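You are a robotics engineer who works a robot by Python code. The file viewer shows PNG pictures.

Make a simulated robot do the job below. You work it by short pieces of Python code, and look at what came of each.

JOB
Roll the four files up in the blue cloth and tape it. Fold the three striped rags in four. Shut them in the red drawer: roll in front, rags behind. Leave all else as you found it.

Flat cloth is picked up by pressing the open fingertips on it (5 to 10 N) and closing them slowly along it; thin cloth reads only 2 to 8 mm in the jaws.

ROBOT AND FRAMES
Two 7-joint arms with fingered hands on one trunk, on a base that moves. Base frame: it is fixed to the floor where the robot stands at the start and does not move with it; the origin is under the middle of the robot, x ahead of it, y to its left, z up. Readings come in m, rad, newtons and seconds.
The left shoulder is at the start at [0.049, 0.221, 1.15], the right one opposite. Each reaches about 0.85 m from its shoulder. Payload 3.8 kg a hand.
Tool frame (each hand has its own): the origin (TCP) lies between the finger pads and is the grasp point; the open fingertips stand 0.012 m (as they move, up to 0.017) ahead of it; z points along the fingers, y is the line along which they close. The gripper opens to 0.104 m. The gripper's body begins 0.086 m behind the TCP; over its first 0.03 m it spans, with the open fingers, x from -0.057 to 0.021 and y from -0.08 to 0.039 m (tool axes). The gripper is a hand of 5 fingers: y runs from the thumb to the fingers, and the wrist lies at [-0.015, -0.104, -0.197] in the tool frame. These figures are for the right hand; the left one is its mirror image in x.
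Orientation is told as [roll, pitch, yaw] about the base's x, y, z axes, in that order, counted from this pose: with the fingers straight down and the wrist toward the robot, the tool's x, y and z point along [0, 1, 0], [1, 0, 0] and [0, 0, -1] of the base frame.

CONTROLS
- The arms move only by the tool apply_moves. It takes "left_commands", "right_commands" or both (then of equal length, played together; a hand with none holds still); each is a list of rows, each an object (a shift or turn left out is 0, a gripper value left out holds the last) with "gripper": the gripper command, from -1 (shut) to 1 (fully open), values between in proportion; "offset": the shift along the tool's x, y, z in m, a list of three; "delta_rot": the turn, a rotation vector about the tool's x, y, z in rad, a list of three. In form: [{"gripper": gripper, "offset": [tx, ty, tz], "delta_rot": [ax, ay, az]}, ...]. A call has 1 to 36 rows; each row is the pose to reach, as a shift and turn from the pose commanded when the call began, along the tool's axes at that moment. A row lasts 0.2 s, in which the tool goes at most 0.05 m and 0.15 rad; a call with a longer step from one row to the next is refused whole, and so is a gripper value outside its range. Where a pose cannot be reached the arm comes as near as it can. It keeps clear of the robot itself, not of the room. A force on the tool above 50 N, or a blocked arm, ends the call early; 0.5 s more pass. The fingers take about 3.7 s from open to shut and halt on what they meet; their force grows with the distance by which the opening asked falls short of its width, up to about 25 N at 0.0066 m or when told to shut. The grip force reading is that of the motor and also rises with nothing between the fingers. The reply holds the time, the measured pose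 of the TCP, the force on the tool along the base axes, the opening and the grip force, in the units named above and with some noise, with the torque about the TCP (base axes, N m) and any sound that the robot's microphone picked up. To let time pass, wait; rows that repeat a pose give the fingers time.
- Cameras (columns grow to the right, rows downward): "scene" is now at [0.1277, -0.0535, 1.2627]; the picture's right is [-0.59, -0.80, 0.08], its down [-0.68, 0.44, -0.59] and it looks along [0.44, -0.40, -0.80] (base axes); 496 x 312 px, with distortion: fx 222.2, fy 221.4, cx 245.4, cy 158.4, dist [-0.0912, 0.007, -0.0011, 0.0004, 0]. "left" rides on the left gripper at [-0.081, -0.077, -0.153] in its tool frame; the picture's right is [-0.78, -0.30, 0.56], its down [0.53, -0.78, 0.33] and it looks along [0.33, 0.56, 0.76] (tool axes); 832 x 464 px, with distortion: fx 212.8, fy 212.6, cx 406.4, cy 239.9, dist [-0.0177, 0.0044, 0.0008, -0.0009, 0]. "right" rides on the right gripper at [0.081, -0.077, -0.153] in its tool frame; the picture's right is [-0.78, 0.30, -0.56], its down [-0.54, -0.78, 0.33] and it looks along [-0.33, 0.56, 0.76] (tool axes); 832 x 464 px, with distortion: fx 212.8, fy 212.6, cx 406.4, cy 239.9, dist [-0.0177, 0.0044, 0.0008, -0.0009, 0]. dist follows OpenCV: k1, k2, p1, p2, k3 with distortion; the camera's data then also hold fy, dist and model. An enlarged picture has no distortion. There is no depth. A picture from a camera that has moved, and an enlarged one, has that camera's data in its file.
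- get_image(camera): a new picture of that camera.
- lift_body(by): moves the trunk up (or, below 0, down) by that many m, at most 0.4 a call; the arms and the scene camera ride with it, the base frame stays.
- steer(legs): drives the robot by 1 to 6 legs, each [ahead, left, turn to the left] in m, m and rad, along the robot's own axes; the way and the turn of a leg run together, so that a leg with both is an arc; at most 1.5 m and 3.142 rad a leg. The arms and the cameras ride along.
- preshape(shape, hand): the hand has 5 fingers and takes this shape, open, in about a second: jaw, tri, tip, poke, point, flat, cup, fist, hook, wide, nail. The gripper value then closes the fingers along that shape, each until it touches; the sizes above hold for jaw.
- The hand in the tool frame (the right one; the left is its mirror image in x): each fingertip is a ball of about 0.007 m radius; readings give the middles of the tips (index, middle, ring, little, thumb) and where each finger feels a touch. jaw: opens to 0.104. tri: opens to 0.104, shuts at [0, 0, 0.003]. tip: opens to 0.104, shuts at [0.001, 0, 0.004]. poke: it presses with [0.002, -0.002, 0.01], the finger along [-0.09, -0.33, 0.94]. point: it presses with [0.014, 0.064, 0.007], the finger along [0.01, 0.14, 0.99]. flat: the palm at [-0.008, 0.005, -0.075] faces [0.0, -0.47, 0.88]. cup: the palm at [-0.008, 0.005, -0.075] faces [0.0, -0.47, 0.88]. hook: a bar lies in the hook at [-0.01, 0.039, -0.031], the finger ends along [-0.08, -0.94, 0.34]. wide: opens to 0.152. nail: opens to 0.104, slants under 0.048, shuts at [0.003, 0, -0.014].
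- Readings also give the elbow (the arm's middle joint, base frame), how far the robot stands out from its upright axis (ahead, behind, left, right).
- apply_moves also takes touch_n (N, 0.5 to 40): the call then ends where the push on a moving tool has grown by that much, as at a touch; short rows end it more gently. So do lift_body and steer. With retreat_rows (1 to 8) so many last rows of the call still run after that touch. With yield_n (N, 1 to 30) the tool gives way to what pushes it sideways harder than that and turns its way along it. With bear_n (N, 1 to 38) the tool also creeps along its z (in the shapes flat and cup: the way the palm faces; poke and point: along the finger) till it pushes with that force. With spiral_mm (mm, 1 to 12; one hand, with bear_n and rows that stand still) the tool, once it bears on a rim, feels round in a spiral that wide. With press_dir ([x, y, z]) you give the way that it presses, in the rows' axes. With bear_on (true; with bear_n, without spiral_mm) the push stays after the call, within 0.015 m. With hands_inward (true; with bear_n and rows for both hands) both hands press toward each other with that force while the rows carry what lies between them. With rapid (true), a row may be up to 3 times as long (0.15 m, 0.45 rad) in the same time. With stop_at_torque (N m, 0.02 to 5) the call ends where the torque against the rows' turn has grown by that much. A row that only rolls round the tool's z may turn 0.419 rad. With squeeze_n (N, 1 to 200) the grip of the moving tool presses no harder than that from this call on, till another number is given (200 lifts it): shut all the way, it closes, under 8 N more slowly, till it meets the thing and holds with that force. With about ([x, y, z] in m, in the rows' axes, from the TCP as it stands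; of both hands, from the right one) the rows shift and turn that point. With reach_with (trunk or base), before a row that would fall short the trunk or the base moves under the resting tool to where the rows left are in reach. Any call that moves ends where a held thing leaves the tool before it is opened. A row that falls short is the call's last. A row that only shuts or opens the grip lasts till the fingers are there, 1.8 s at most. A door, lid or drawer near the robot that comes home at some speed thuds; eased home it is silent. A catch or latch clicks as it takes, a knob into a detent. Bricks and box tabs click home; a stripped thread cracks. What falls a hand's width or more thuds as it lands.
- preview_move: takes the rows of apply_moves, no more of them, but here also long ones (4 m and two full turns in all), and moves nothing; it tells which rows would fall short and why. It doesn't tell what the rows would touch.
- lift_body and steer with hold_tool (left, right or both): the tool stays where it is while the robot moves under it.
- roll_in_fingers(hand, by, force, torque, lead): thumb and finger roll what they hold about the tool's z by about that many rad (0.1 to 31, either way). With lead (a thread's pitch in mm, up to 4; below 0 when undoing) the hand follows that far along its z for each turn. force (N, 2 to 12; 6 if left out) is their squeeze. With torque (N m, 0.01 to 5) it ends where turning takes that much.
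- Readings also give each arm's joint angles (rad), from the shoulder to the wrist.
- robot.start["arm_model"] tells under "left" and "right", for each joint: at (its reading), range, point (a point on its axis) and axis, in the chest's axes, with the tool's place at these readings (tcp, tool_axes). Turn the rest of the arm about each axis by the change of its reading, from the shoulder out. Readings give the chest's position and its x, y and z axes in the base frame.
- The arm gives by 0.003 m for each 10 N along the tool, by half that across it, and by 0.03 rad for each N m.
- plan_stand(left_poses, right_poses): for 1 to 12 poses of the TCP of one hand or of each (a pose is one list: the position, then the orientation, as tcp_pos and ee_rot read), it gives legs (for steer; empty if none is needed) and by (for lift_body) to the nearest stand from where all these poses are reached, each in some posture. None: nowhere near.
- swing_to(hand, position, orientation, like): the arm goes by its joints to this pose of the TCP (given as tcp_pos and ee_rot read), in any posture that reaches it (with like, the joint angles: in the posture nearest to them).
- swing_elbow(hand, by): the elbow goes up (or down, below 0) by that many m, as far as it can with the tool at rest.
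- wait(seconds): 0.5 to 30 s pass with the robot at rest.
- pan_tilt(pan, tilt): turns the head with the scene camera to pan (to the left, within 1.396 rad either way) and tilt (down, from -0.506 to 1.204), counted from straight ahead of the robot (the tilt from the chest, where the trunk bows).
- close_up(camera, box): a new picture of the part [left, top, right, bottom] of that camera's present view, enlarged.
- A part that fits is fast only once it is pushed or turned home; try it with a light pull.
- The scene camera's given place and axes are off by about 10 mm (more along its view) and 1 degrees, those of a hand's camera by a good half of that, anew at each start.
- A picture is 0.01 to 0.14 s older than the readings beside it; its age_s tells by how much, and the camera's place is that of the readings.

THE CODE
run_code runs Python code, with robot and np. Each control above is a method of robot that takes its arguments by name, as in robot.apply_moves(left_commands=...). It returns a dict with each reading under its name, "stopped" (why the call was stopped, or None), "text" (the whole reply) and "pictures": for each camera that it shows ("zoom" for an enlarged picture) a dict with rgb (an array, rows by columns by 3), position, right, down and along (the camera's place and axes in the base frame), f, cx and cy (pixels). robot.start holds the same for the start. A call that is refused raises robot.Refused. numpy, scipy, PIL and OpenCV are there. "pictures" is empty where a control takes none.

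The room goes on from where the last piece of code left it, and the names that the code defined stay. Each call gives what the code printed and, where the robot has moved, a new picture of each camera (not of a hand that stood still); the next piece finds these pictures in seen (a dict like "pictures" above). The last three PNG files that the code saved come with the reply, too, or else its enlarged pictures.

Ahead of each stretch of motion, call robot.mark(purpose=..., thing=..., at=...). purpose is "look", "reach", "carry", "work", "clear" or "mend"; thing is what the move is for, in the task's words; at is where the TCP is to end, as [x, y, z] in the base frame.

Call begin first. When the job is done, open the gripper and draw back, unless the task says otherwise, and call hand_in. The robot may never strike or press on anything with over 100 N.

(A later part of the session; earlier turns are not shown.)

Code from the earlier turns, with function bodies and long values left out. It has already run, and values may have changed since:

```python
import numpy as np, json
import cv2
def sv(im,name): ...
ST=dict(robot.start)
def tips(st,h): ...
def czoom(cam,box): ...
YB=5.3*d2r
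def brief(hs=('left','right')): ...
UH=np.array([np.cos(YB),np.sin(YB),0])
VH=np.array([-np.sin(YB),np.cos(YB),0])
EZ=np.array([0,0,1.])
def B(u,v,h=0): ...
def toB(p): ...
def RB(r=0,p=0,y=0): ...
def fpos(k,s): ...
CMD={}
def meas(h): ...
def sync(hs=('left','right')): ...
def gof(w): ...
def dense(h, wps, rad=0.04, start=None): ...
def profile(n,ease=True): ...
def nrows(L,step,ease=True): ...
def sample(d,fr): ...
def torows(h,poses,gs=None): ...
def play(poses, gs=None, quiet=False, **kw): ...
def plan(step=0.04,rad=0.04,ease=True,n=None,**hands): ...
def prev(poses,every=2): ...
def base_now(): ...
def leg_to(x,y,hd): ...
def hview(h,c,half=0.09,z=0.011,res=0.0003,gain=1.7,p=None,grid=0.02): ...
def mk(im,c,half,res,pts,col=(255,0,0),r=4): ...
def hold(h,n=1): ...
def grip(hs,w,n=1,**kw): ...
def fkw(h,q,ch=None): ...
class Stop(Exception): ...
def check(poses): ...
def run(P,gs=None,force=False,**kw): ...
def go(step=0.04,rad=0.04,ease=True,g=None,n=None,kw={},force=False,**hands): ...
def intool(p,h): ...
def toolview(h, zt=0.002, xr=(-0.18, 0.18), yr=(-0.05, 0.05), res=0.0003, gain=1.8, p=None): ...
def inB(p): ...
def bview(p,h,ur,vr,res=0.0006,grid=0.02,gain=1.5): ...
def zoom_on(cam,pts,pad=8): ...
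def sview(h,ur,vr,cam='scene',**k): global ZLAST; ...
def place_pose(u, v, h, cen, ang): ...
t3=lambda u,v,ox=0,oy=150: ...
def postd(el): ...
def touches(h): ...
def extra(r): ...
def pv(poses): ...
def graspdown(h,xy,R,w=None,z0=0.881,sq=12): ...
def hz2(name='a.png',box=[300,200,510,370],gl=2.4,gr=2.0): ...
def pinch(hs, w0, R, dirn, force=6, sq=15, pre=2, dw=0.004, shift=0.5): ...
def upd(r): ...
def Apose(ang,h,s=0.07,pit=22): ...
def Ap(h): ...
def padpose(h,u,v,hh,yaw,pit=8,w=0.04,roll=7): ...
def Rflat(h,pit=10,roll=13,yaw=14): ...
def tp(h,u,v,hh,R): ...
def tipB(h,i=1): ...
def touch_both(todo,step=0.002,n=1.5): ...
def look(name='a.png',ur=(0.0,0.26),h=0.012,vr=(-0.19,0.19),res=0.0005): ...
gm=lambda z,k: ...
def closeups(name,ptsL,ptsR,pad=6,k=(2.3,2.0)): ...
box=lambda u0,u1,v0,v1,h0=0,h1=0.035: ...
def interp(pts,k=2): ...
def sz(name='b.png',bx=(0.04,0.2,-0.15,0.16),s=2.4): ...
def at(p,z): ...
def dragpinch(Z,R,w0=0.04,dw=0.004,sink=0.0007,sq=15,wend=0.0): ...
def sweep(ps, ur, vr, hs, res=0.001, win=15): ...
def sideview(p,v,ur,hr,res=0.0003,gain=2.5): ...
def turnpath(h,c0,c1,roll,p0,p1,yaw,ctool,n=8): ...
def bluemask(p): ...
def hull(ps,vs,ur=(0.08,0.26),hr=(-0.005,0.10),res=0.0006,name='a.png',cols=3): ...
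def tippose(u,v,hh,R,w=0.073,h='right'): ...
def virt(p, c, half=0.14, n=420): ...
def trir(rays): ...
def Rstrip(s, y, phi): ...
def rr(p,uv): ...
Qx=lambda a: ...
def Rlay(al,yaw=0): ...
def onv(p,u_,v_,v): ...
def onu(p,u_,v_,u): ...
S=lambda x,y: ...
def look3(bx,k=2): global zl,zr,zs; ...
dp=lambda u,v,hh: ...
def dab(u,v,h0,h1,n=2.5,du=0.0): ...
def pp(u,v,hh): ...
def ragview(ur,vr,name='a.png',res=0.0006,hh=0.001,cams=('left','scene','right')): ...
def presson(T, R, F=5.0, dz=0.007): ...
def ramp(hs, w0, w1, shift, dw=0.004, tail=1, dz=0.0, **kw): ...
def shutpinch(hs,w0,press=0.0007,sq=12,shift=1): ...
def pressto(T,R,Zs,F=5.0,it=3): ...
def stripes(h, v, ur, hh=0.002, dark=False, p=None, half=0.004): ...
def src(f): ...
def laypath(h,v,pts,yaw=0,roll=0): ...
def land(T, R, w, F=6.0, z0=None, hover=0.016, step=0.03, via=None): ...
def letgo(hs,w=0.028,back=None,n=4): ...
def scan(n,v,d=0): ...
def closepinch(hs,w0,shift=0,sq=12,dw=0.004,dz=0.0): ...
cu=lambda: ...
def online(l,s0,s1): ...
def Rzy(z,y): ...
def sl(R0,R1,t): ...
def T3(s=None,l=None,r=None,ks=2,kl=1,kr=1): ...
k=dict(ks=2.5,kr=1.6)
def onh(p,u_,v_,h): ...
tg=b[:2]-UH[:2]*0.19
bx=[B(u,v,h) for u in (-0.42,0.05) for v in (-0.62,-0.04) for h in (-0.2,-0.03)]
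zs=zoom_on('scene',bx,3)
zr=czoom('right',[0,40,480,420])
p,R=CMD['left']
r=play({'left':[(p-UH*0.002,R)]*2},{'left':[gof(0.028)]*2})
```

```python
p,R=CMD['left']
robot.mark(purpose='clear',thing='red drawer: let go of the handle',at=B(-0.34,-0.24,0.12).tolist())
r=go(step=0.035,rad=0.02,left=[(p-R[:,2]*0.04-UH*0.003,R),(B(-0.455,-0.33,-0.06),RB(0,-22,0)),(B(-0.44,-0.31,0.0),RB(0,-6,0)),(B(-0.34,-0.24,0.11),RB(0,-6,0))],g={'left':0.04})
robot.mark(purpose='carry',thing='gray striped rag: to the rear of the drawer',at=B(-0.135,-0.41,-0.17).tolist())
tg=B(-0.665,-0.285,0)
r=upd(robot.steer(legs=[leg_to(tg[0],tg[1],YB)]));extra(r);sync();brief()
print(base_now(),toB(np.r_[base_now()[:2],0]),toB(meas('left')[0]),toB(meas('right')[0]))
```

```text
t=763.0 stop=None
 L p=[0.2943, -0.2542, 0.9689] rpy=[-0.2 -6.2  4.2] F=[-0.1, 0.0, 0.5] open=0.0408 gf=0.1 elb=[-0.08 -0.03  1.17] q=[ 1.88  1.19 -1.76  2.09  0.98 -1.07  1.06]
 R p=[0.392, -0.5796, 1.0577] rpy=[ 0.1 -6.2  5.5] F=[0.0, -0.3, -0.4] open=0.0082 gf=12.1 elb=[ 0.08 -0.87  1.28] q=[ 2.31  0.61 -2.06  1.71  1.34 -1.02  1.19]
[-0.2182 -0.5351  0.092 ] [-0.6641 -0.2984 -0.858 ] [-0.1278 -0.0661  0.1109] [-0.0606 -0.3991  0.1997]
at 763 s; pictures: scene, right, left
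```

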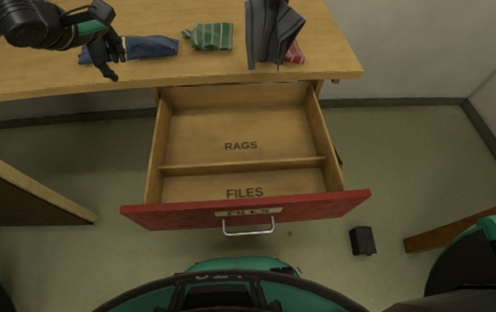

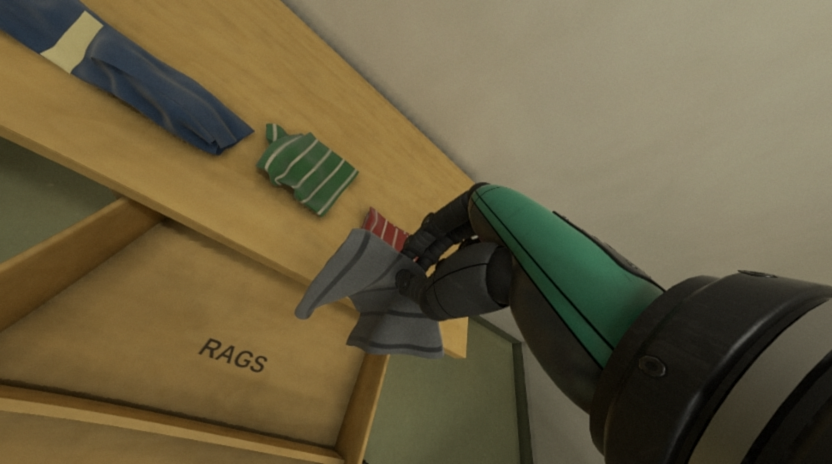

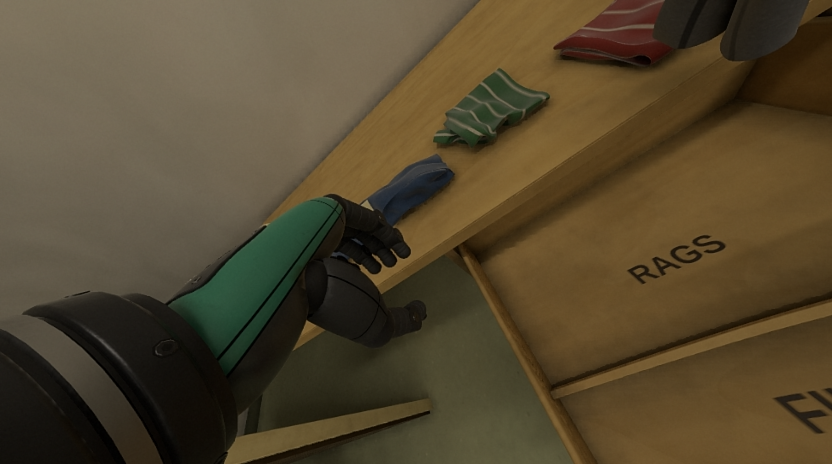

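```python
bx=[B(u,v,-0.2) for u in (-0.16,-0.11) for v in (-0.39,-0.26)]
zs=zoom_on('scene',bx,3);zl=zoom_on('left',bx,3);zr=zoom_on('right',bx,3)
ims=[bview(z,-0.198,(-0.17,-0.10),(-0.40,-0.25),res=0.0003,gain=2.2) for z in (zl,zs,zr)]
sv(np.vstack(ims),'c.png')
r=go(step=0.03,right=[(B(-0.12,-0.43,0.18),RB(0,-3,30)),(B(-0.138,-0.48,0.10),RB(0,0,90)),(B(-0.138,-0.495,-0.02),RB(0,0,90))])
brief(['right'])
bx=[B(u,v,h) for u in (-0.22,-0.05) for v in (-0.58,-0.42) for h in (-0.2,0.0)]
look3(bx)
```

```text
t=770.4 stop=None
 R p=[0.3242, -0.6811, 0.838] rpy=[ 0.1 -0.1 95.1] F=[0.2, -0.1, -0.6] open=0.0082 gf=12.2 elb=[ 0.07 -0.93  1.13] q=[ 1.66  0.89 -1.83  1.39  2.26 -1.03 -1.35]
at 771 s; pictures: scene, right, c.png, a.png, b.png
```

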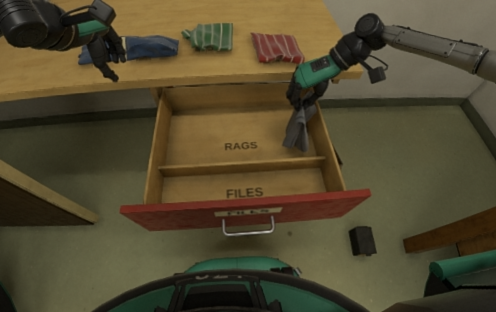

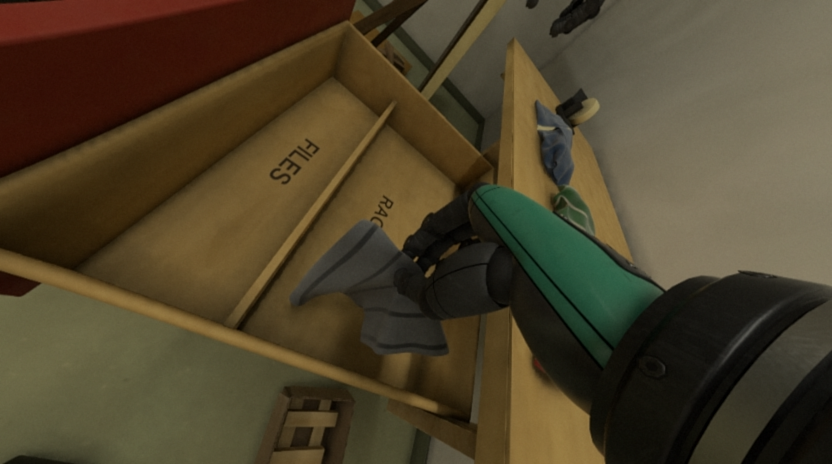

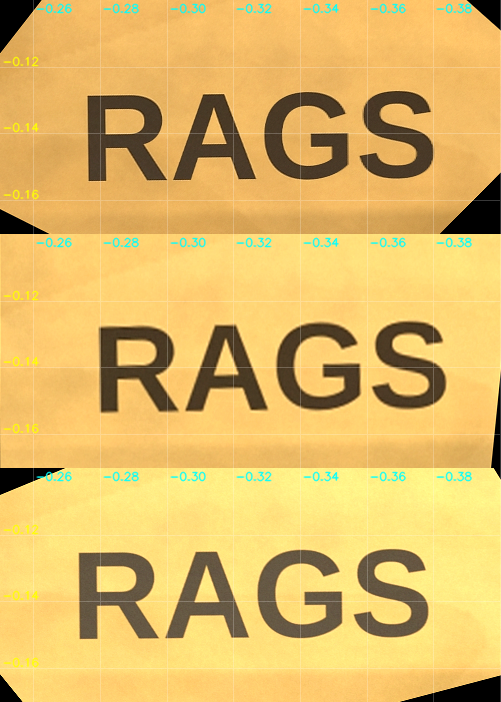

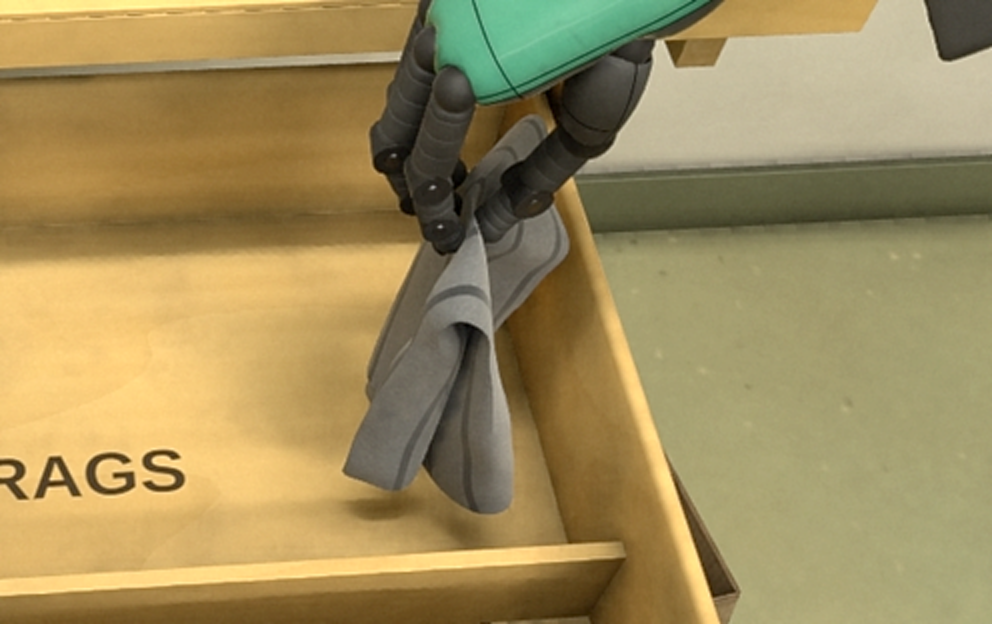

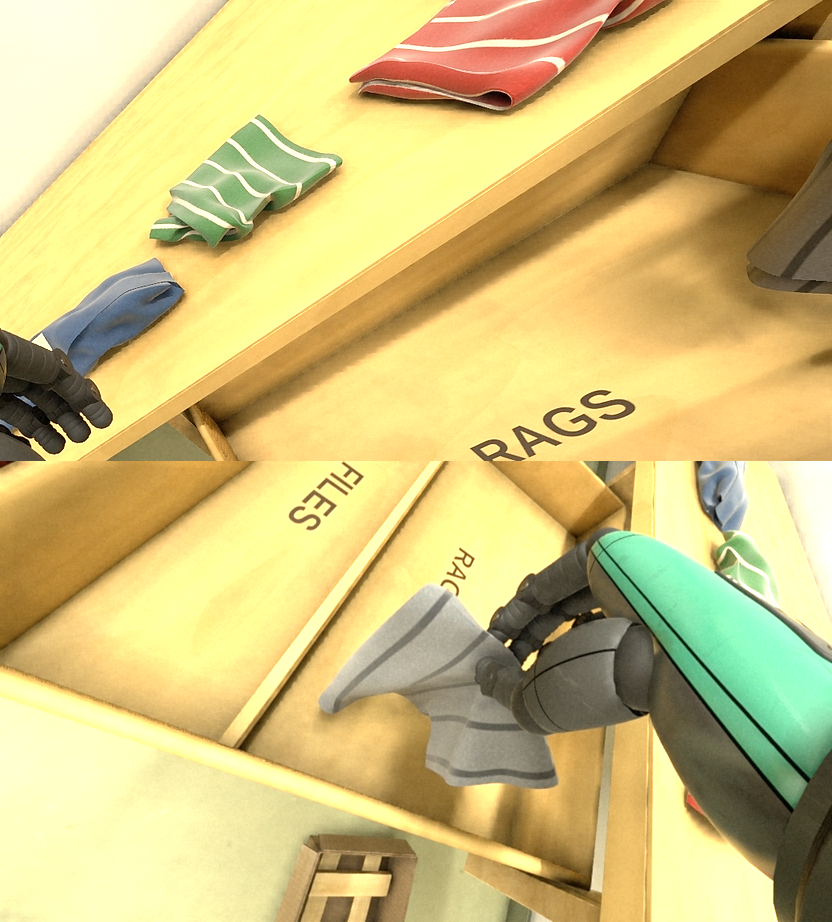

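```python
HF=-0.196
robot.mark(purpose='carry',thing='gray striped rag: lay it in the rear of the drawer',at=B(-0.128,-0.41,HF+0.025).tolist())
def dpath(pts,yaw=90,dz=0.003): return [(B(u,v,HF+hh+dz),RB(0,p,yaw)) for u,v,hh,p in pts]
r=go(step=0.016,rad=0.02,right=dpath([(-0.145,-0.527,0.15,0),(-0.136,-0.52,0.115,4),(-0.128,-0.485,0.085,10),(-0.128,-0.445,0.052,18),(-0.128,-0.408,0.024,26)]))
brief(['right'])
bx=[B(u,v,h) for u in (-0.22,-0.04) for v in (-0.58,-0.37) for h in (-0.2,-0.14)]
look3(bx)
```

```text
t=774.6 stop=None
 R p=[0.3263, -0.5938, 0.6889] rpy=[-0.1 26.1 95.1] F=[0.0, -0.2, -0.1] open=0.0082 gf=11.9 elb=[ 0.13 -0.78  1.09] q=[ 1.55  0.3  -2.13  1.05  1.94 -0.85 -0.95]
at 775 s; pictures: scene, right, a.png, b.png
```

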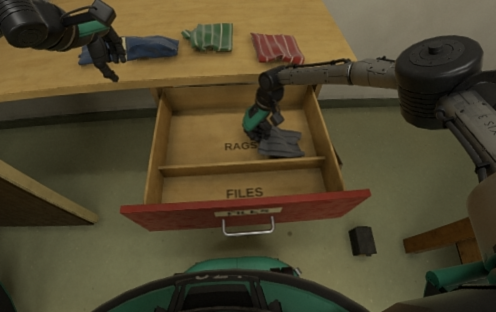

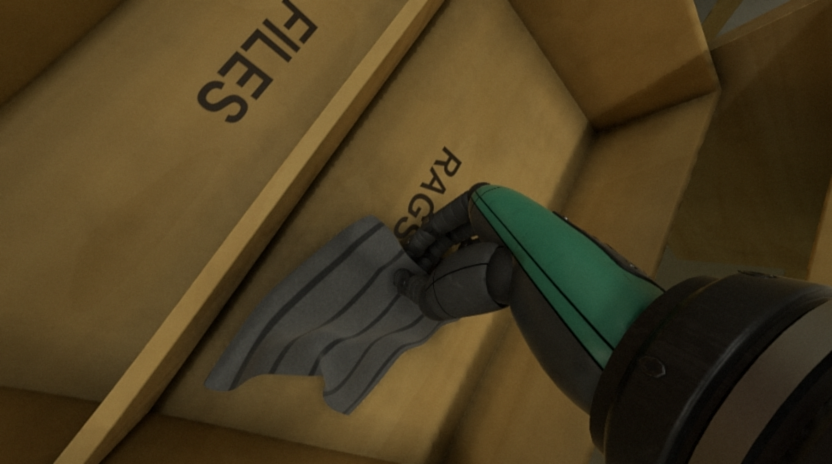

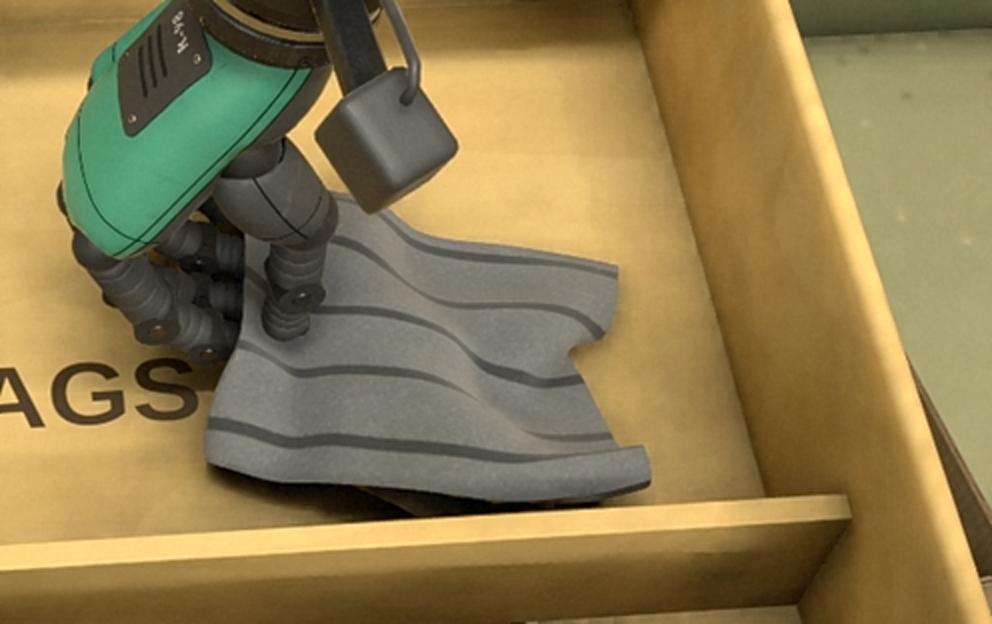

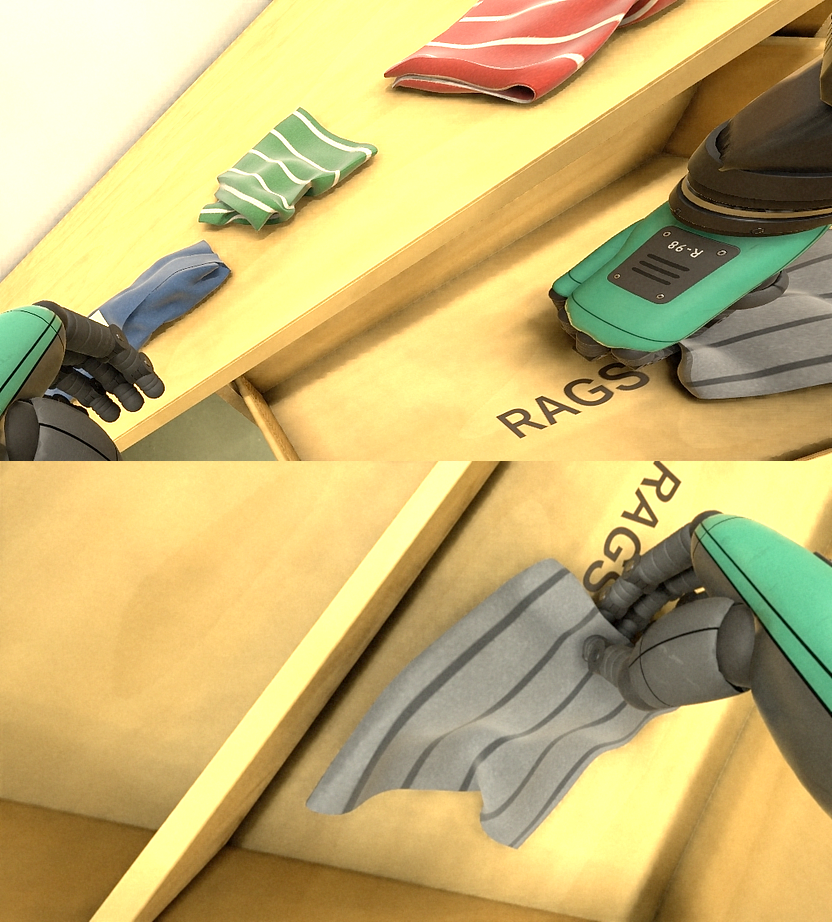

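```python
robot.mark(purpose='clear',thing='gray striped rag: let go in the drawer',at=B(-0.128,-0.36,HF+0.04).tolist())
p,R=CMD['right']
r=run({'right':[(p+EZ*0.001,R)]*3+[(p+EZ*(0.001+0.0006*k)+VH*0.006*k,R) for k in range(1,8)]},{'right':[gof(0.018)]*10})
p,R=CMD['right']
robot.mark(purpose='reach',thing='red striped rag (folded)',at=B(-0.03,-0.445,0.07).tolist())
r=go(step=0.035,rad=0.03,right=[(p+EZ*0.04+VH*0.005,RB(0,20,90)),(B(-0.135,-0.38,0.0),RB(0,5,80)),(B(-0.10,-0.43,0.07),RB(0,-15,20)),(B(-0.04,-0.445,0.075),RB(0,-30,0))],g={'right':0.045})
brief(['right'])
bx=[B(u,v,h) for u in (-0.22,-0.04) for v in (-0.58,-0.37) for h in (-0.2,-0.16)]
zs=zoom_on('scene',bx,3);sv(np.hstack([cv2.resize(gm(zs,2.2),None,fx=1.6,fy=1.6,interpolation=cv2.INTER_CUBIC),cv2.resize(bview(zs,HF+0.012,(-0.24,-0.02),(-0.58,-0.36),res=0.00044,gain=2.0),(499,499))]),'a.png')
bx=[B(u,v,h) for u in (-0.03,0.17) for v in (-0.53,-0.35) for h in (0,0.04)]
zs=zoom_on('scene',bx,3);zr=zoom_on('right',bx,3);zl=zoom_on('left',bx,3)
sv(np.vstack([gm(zl,2.4),gm(zr,2.2)]),'b.png');sv(np.hstack([bview(z,0.012,(-0.05,0.19),(-0.55,-0.33),res=0.0005,gain=2.0) for z in (zl,zs,zr)]),'c.png')
```

```text
t=782.1 stop=None
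 R p=[0.4171, -0.6223, 0.9326] rpy=[  0.2 -29.8   5.2] F=[-0.4, -0.1, -0.5] open=0.0444 gf=0.0 elb=[ 0.08 -0.93  1.15] q=[ 1.73  0.87 -1.88  1.92  0.21 -1.    1.66]
at 782 s; pictures: scene, right, a.png, b.png, c.png
```

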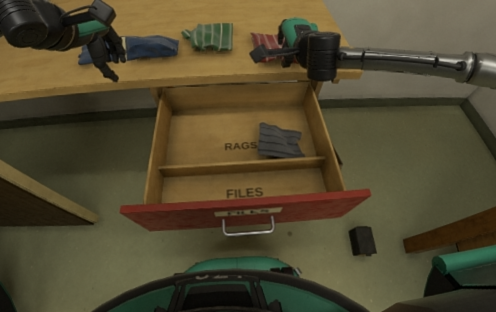

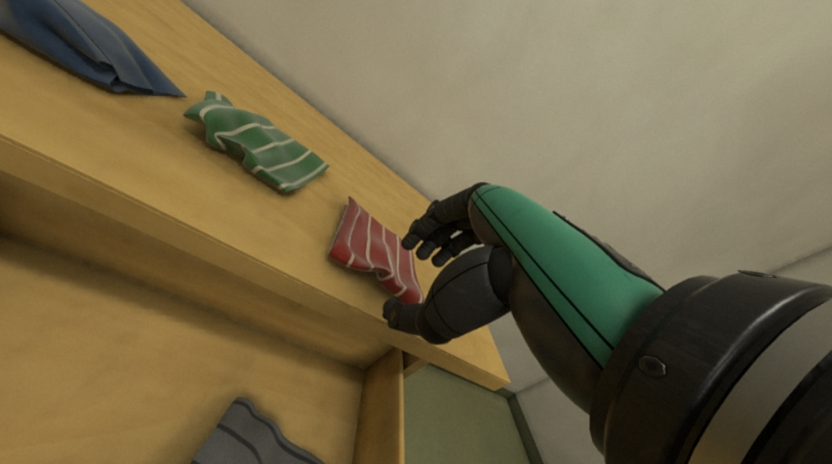

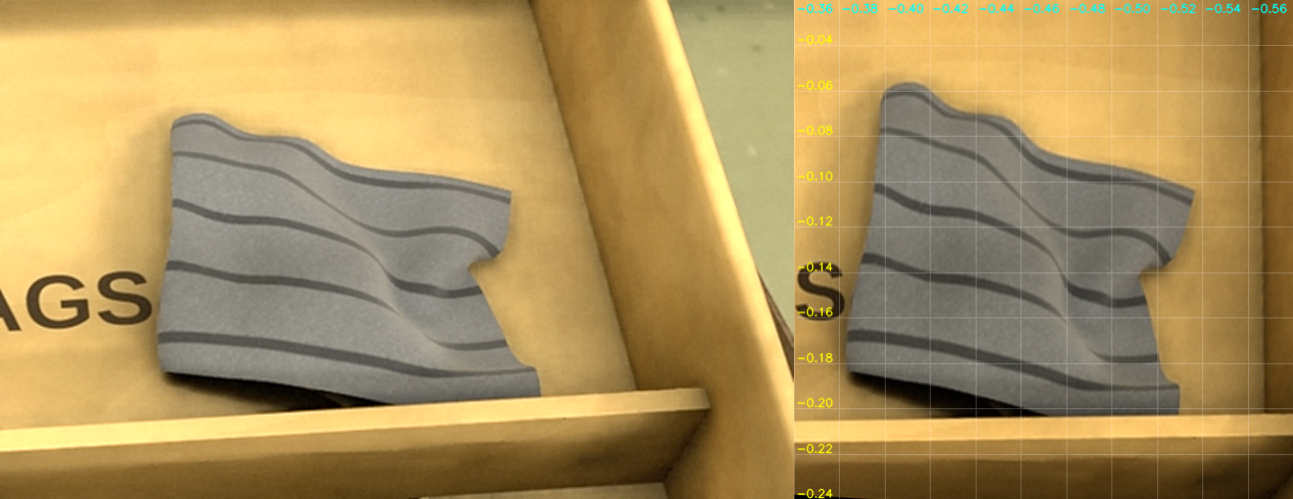

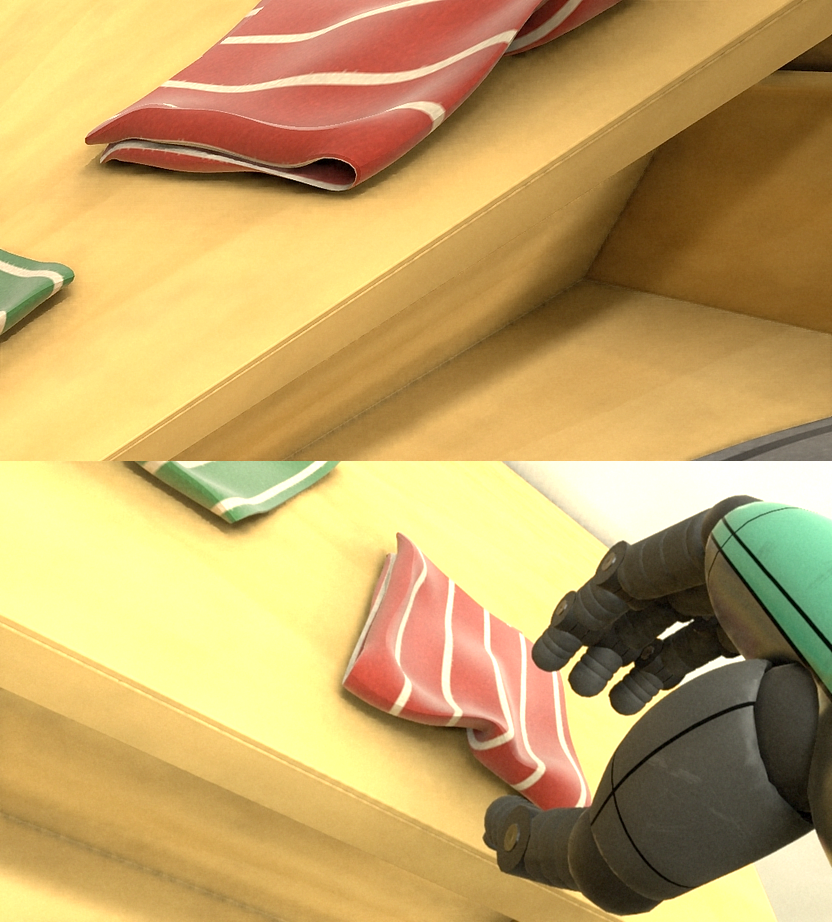

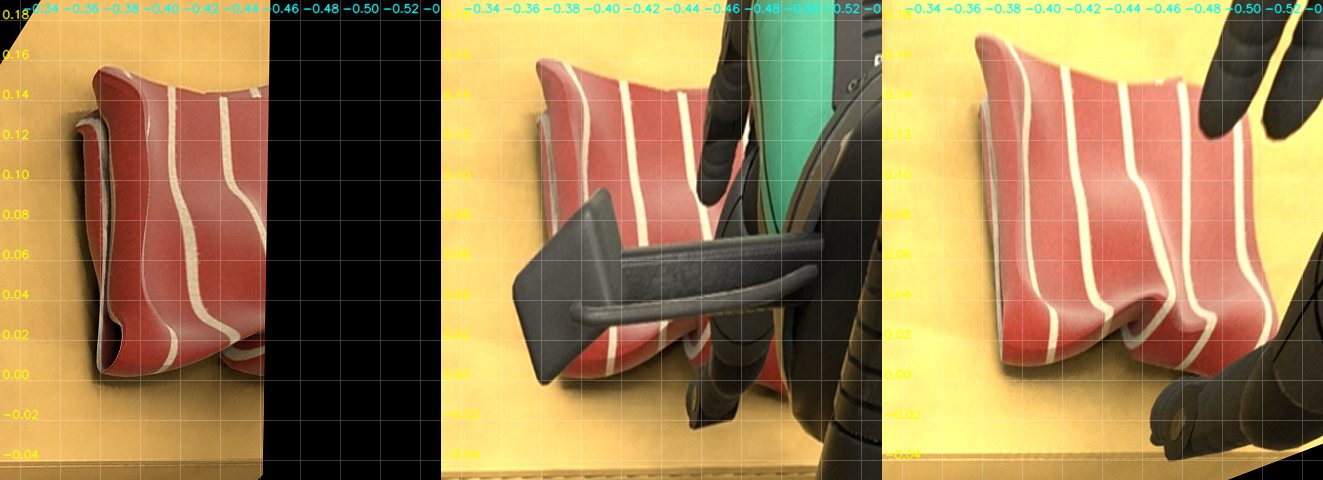

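```python
def thumbpose(u,v,hh,R,w): return B(u,v,hh)-R@np.array([0,-(w/2+0.0078),0.002]),R
RP=RB(0,-33,0)
r=go(step=0.02,rad=0.012,right=[thumbpose(-0.015,-0.44,0.02,RP,0.04),thumbpose(-0.002,-0.44,0.0118,RP,0.04),thumbpose(0.016,-0.44,0.0112,RP,0.04)],g={'right':0.04})
brief(['right']);print(np.round([toB(t) for t in tips(ST,'right')[[0,1,4]]],4))
bx=[B(u,v,h) for u in (-0.02,0.1) for v in (-0.50,-0.37) for h in (0,0.05)]
zr=zoom_on('right',bx,3);zl=zoom_on('left',bx,3);sv(np.vstack([gm(zl,2.4),gm(zr,2.2)]),'b.png')
```

```text
t=783.7 stop=None
 R p=[0.4945, -0.6097, 0.8862] rpy=[  0.3 -33.    5.2] F=[-1.0, 0.0, 0.9] open=0.0401 gf=0.0 elb=[ 0.11 -0.88  1.12] q=[ 1.61  0.66 -1.89  1.53  0.07 -0.82  1.77]
[[ 0.0633 -0.4334  0.0403]
 [ 0.064  -0.4495  0.0401]
 [ 0.018  -0.4395  0.0114]]
at 784 s; pictures: scene, right, b.png
```

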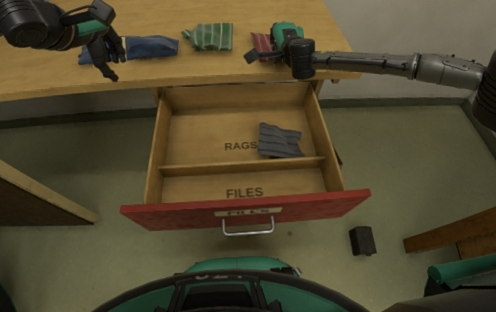

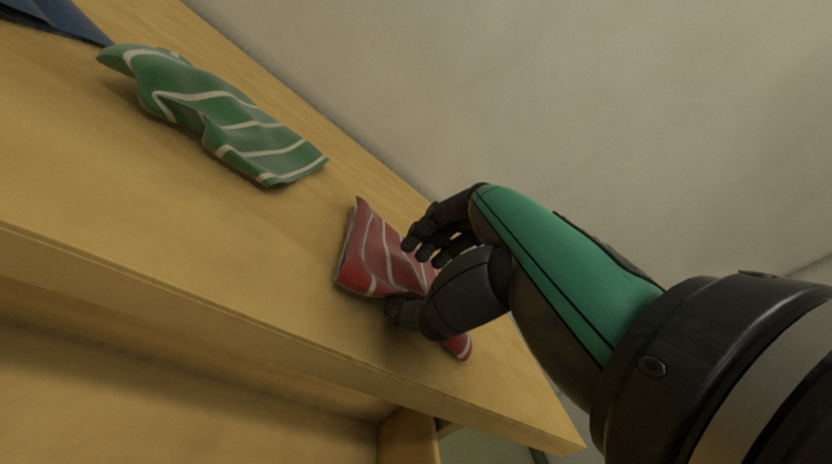

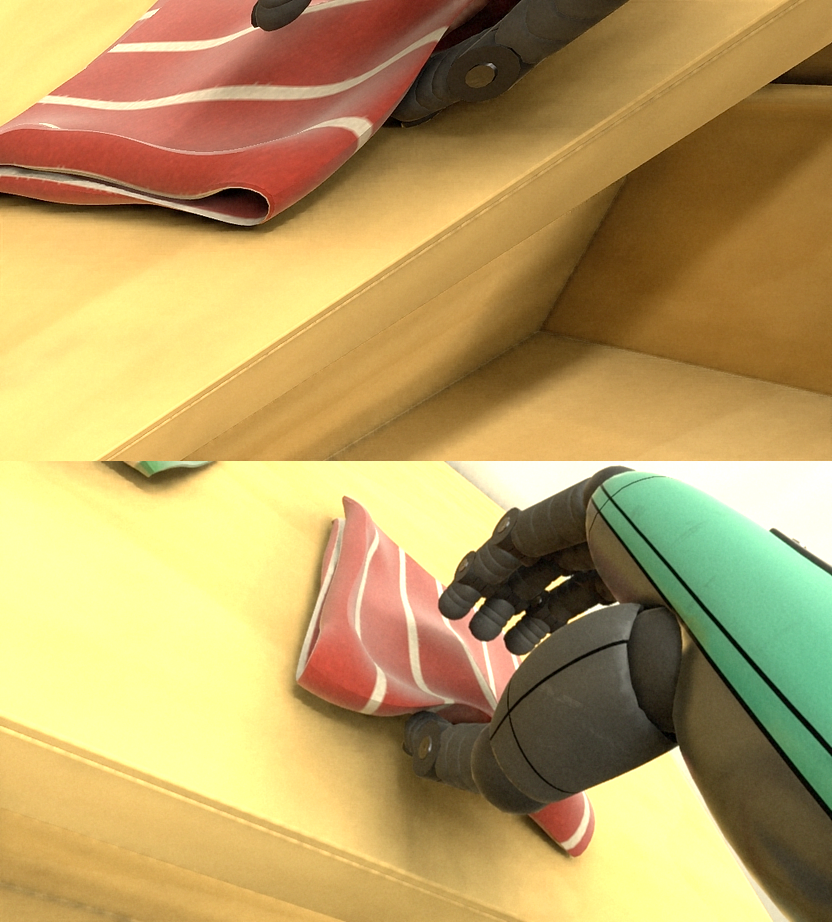

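```python
robot.mark(purpose='carry',thing='red striped rag (folded): to the rear of the drawer',at=B(-0.128,-0.37,HF+0.025).tolist())
ws=list(np.linspace(0.04,0.004,10)[1:])+[0,0]
P=[thumbpose(0.016+0.016*min(1,(i+1)/8),-0.44,0.0118,RP,max(w,0.006)) for i,w in enumerate(ws)]
r=run({'right':P},{'right':[gof(w) for w in ws]},squeeze_n=12);brief(['right'])
print(np.round((tips(ST,'right')[[0,1,4]]-np.array(ST['right_tcp_pos']))@meas('right')[1],4).tolist())
p,R=CMD['right']
r=go(step=0.01,right=[(p+EZ*0.045+UH*0.008,RB(0,-28,0))]);brief(['right'])
bx=[B(u,v,h) for u in (-0.01,0.17) for v in (-0.53,-0.35) for h in (0,0.08)]
look3(bx)
```

```text
> left_mean force: [-0.01, 0.07, 0.39]
  > right_mean force: [-0.83, -0.05, 2.22]
t=786.8 stop=None
 R p=[0.4963, -0.61, 0.8781] rpy=[  0.2 -33.1   5.2] F=[-0.9, -0.1, 2.2] open=0.0000 gf=11.5 elb=[ 0.11 -0.88  1.11] q=[ 1.59  0.66 -1.88  1.51  0.05 -0.82  1.79]
[[0.007, 0.0063, 0.0044], [-0.011, 0.005, 0.0064], [0.0007, -0.0092, 0.0039]]
t=788.4 stop=None
 R p=[0.5042, -0.6093, 0.9221] rpy=[  0.  -28.    5.4] F=[-0.3, 0.0, -0.7] open=0.0000 gf=11.7 elb=[ 0.11 -0.88  1.15] q=[ 1.73  0.65 -1.9   1.51  0.35 -0.79  1.58]
at 788 s; pictures: scene, right, a.png, b.png
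```

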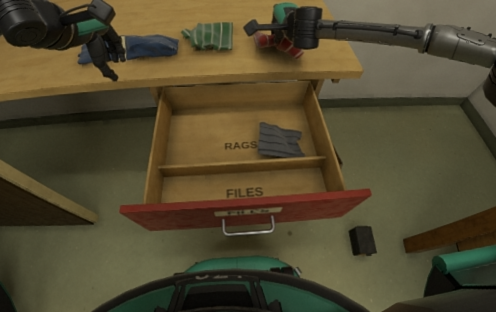

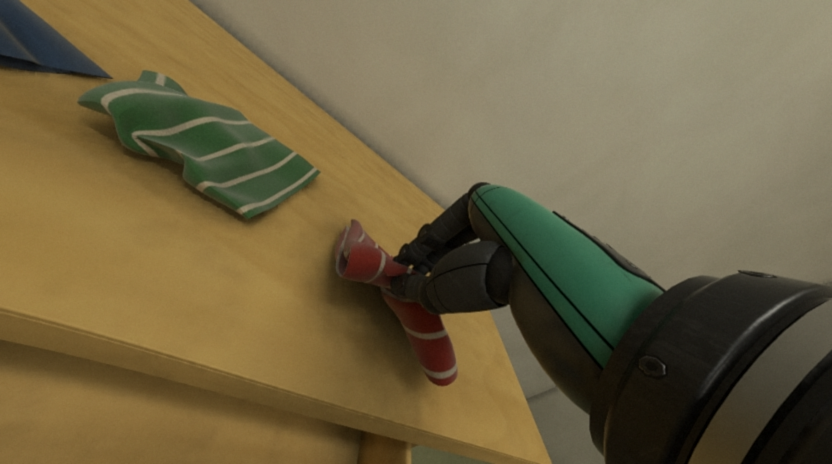

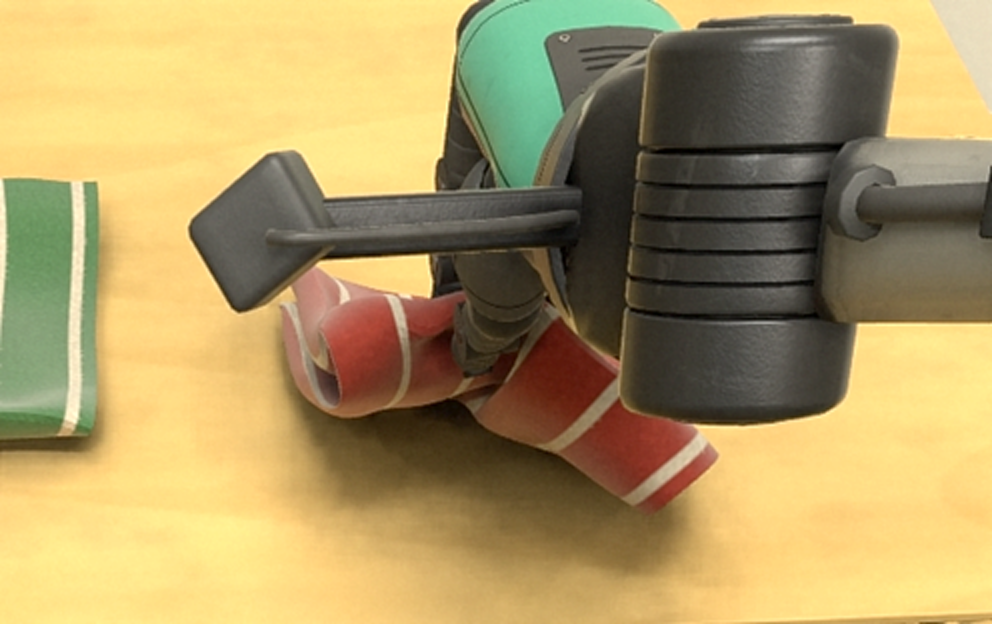

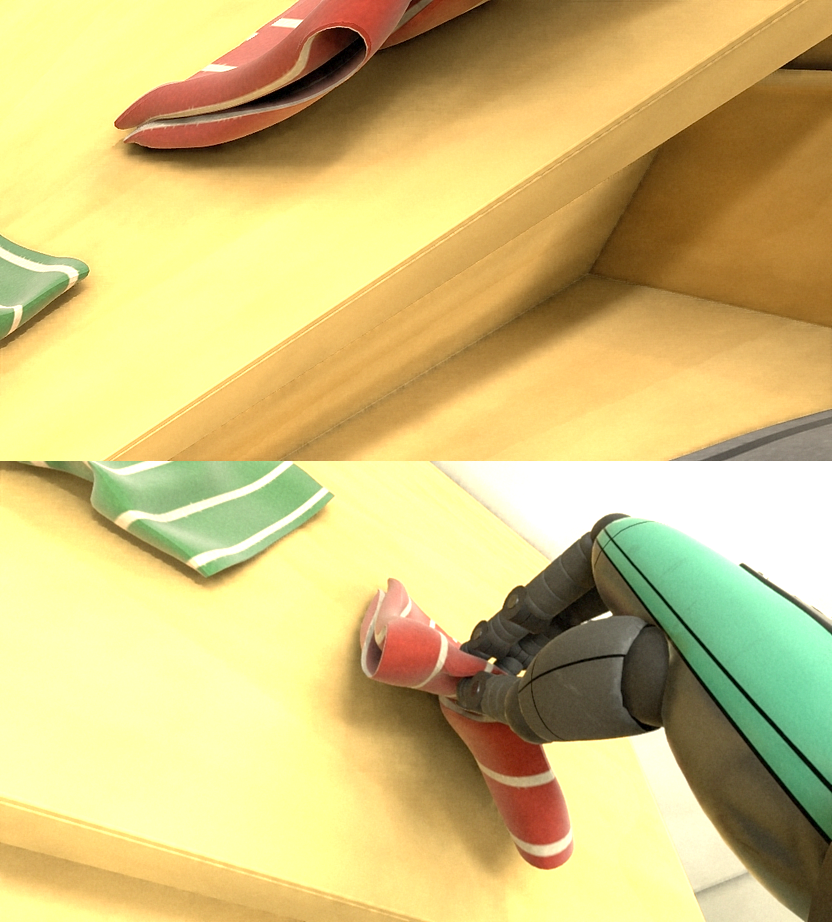

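```python
r=go(step=0.022,rad=0.03,right=[(B(0.055,-0.44,0.13),RB(0,-15,0)),(B(0.03,-0.43,0.185),RB(0,-6,10)),(B(-0.10,-0.34,0.18),RB(0,-4,70)),(B(-0.13,-0.28,0.10),RB(0,-4,90)),(B(-0.13,-0.255,-0.02),RB(0,-4,90))])
brief(['right'])
bx=[B(u,v,h) for u in (-0.22,-0.05) for v in (-0.34,-0.18) for h in (-0.2,0.0)]
look3(bx)
```

```text
t=795.6 stop=None
 R p=[0.3106, -0.4412, 0.8375] rpy=[ 0.1 -4.1 95.3] F=[0.1, -0.2, -0.4] open=0.0000 gf=12.0 elb=[ 0.13 -0.81  1.08] q=[ 1.48  0.4  -1.58  1.26  1.96 -0.91 -0.94]
at 796 s; pictures: scene, right, a.png, b.png
```

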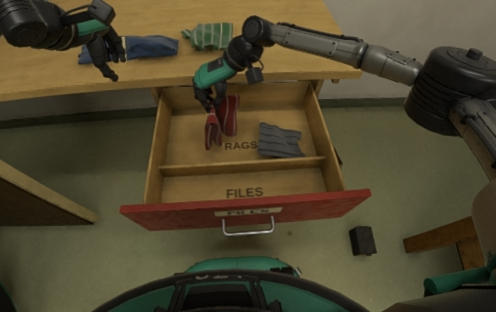

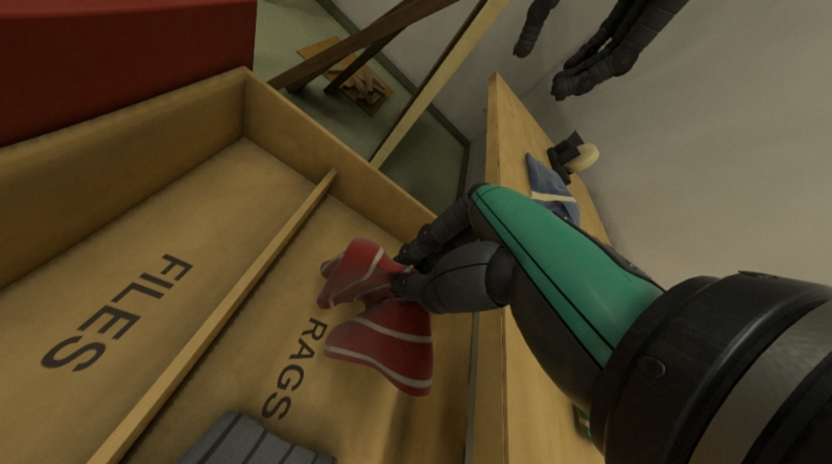

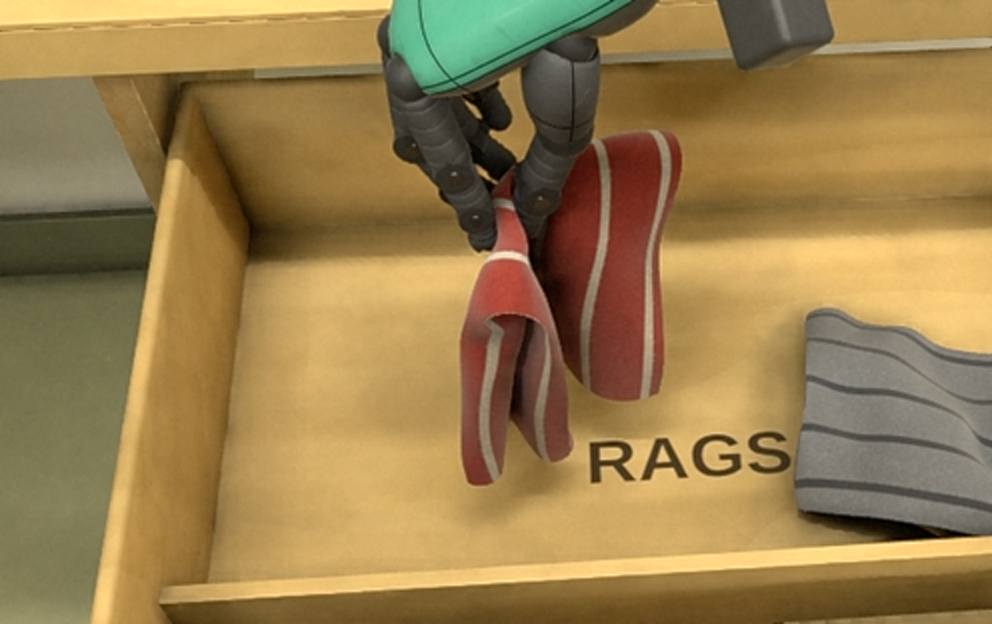

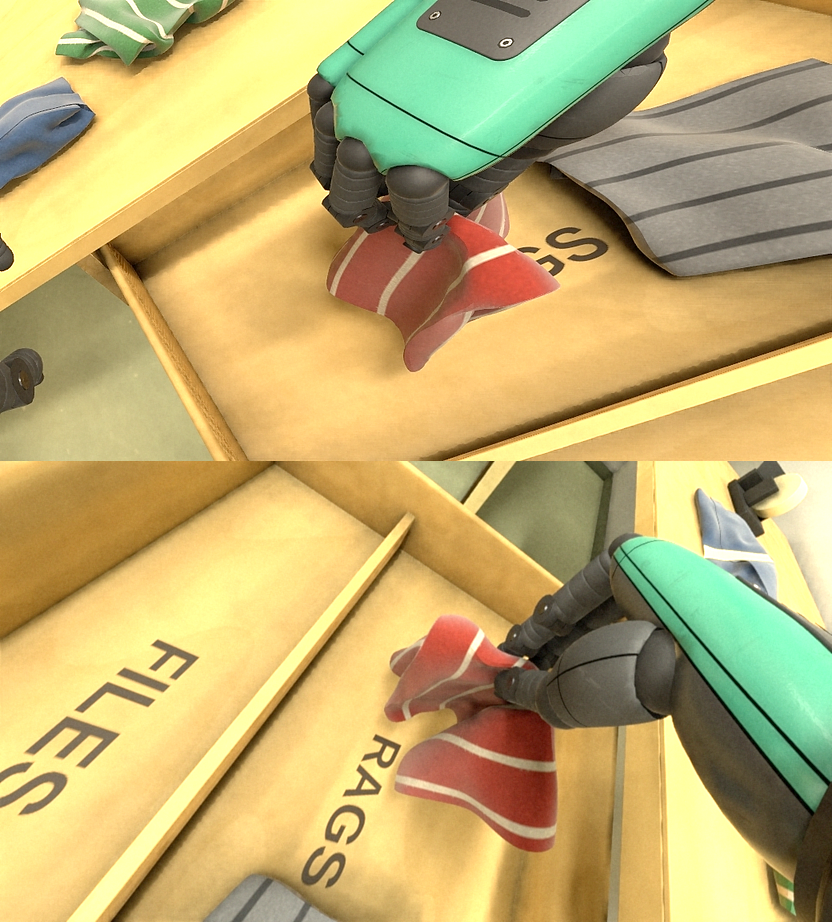

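```python
r=go(step=0.018,rad=0.02,right=dpath([(-0.135,-0.36,0.155,0),(-0.13,-0.365,0.118,3),(-0.126,-0.335,0.086,10),(-0.126,-0.295,0.052,18),(-0.126,-0.255,0.024,26)]))
brief(['right'])
bx=[B(u,v,h) for u in (-0.22,-0.04) for v in (-0.42,-0.21) for h in (-0.2,-0.14)]
look3(bx)
```

```text
t=800.0 stop=None
 R p=[0.3136, -0.4414, 0.6889] rpy=[ 0.2 25.7 95.4] F=[0.1, -0.2, -0.6] open=0.0000 gf=11.7 elb=[ 0.11 -0.65  1.04] q=[ 1.34 -0.14 -1.81  0.56  1.7  -1.04 -0.9 ]
at 800 s; pictures: scene, right, a.png, b.png
```

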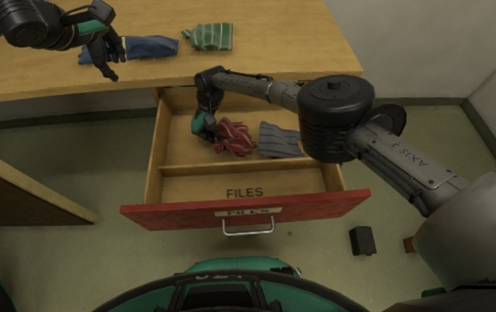

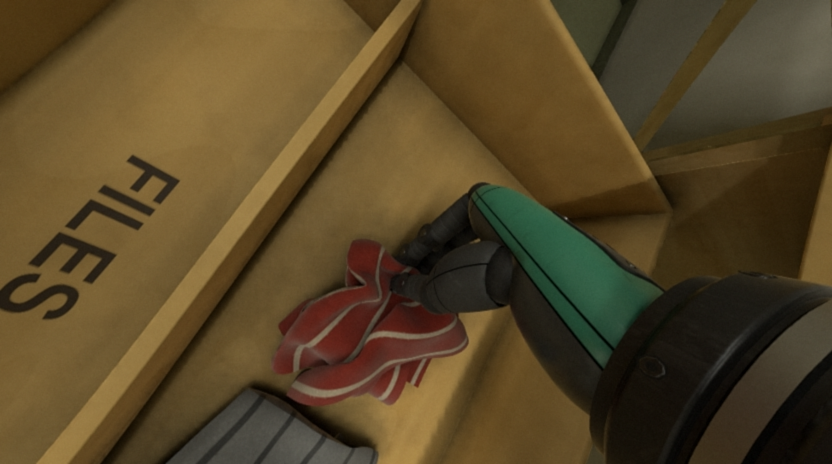

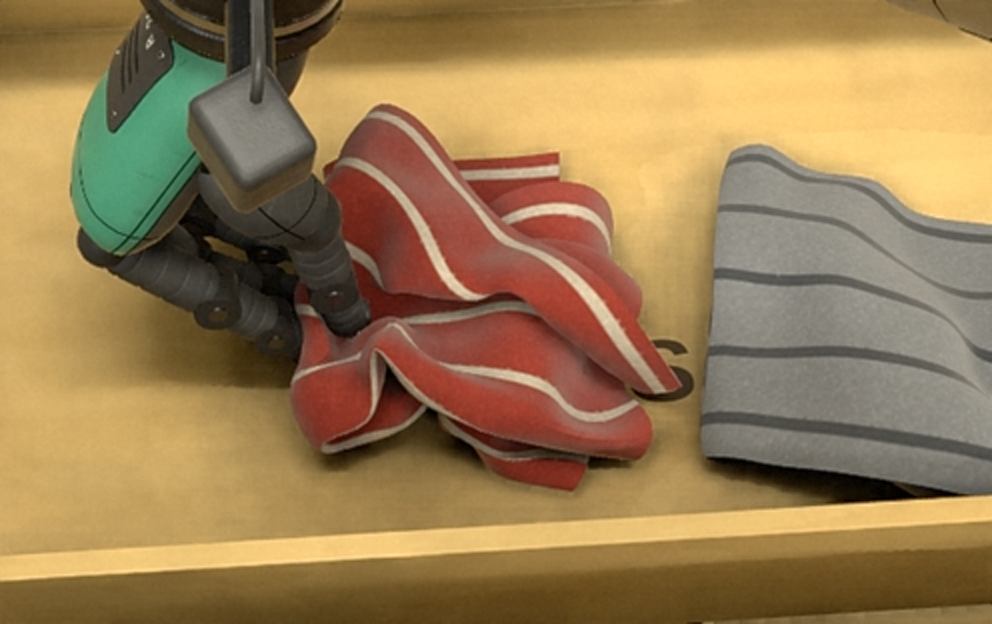

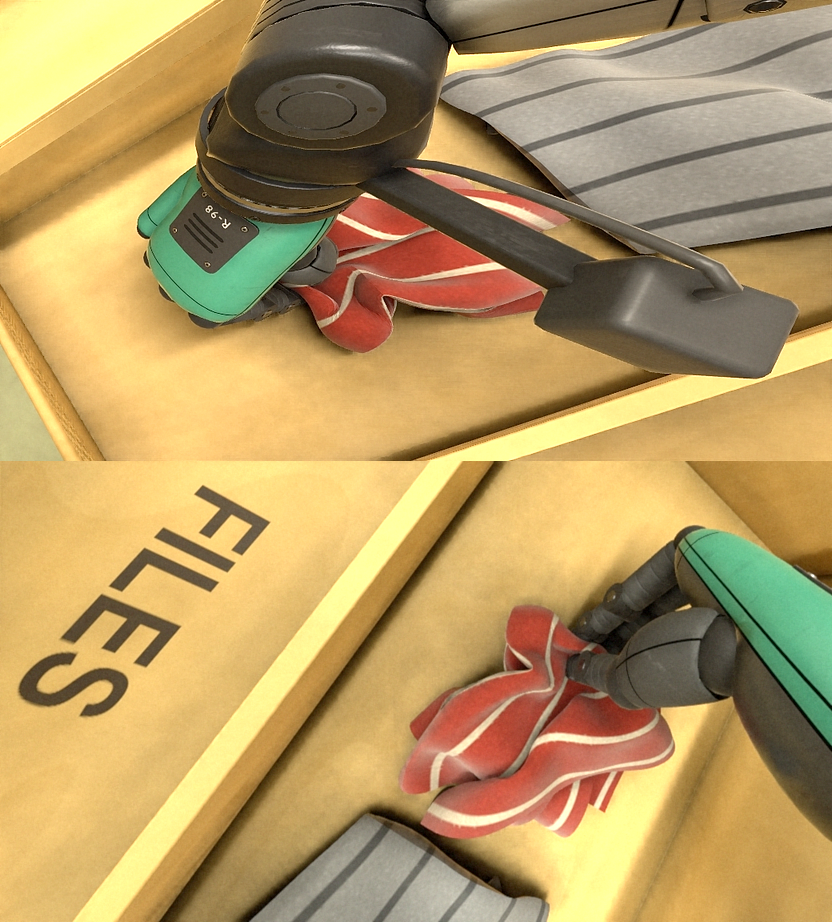

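```python
robot.mark(purpose='mend',thing='red striped rag: rumpled in the drawer, lift it to lay it again',at=B(-0.128,-0.2,HF+0.17).tolist())
r=go(step=0.02,rad=0.02,right=dpath([(-0.126,-0.275,0.07,15),(-0.128,-0.27,0.15,3),(-0.128,-0.20,0.17,-4)]))
brief(['right'])
bx=[B(u,v,h) for u in (-0.22,-0.05) for v in (-0.29,-0.13) for h in (-0.2,0.0)]
look3(bx)
```

```text
t=803.2 stop=None
 R p=[0.3071, -0.3866, 0.8347] rpy=[-0.2 -4.2 95.4] F=[0.2, -0.4, -0.8] open=0.0000 gf=12.0 elb=[ 0.13 -0.76  1.06] q=[ 1.38  0.24 -1.44  1.14  1.79 -0.96 -0.87]
at 804 s; pictures: scene, right, a.png, b.png
```

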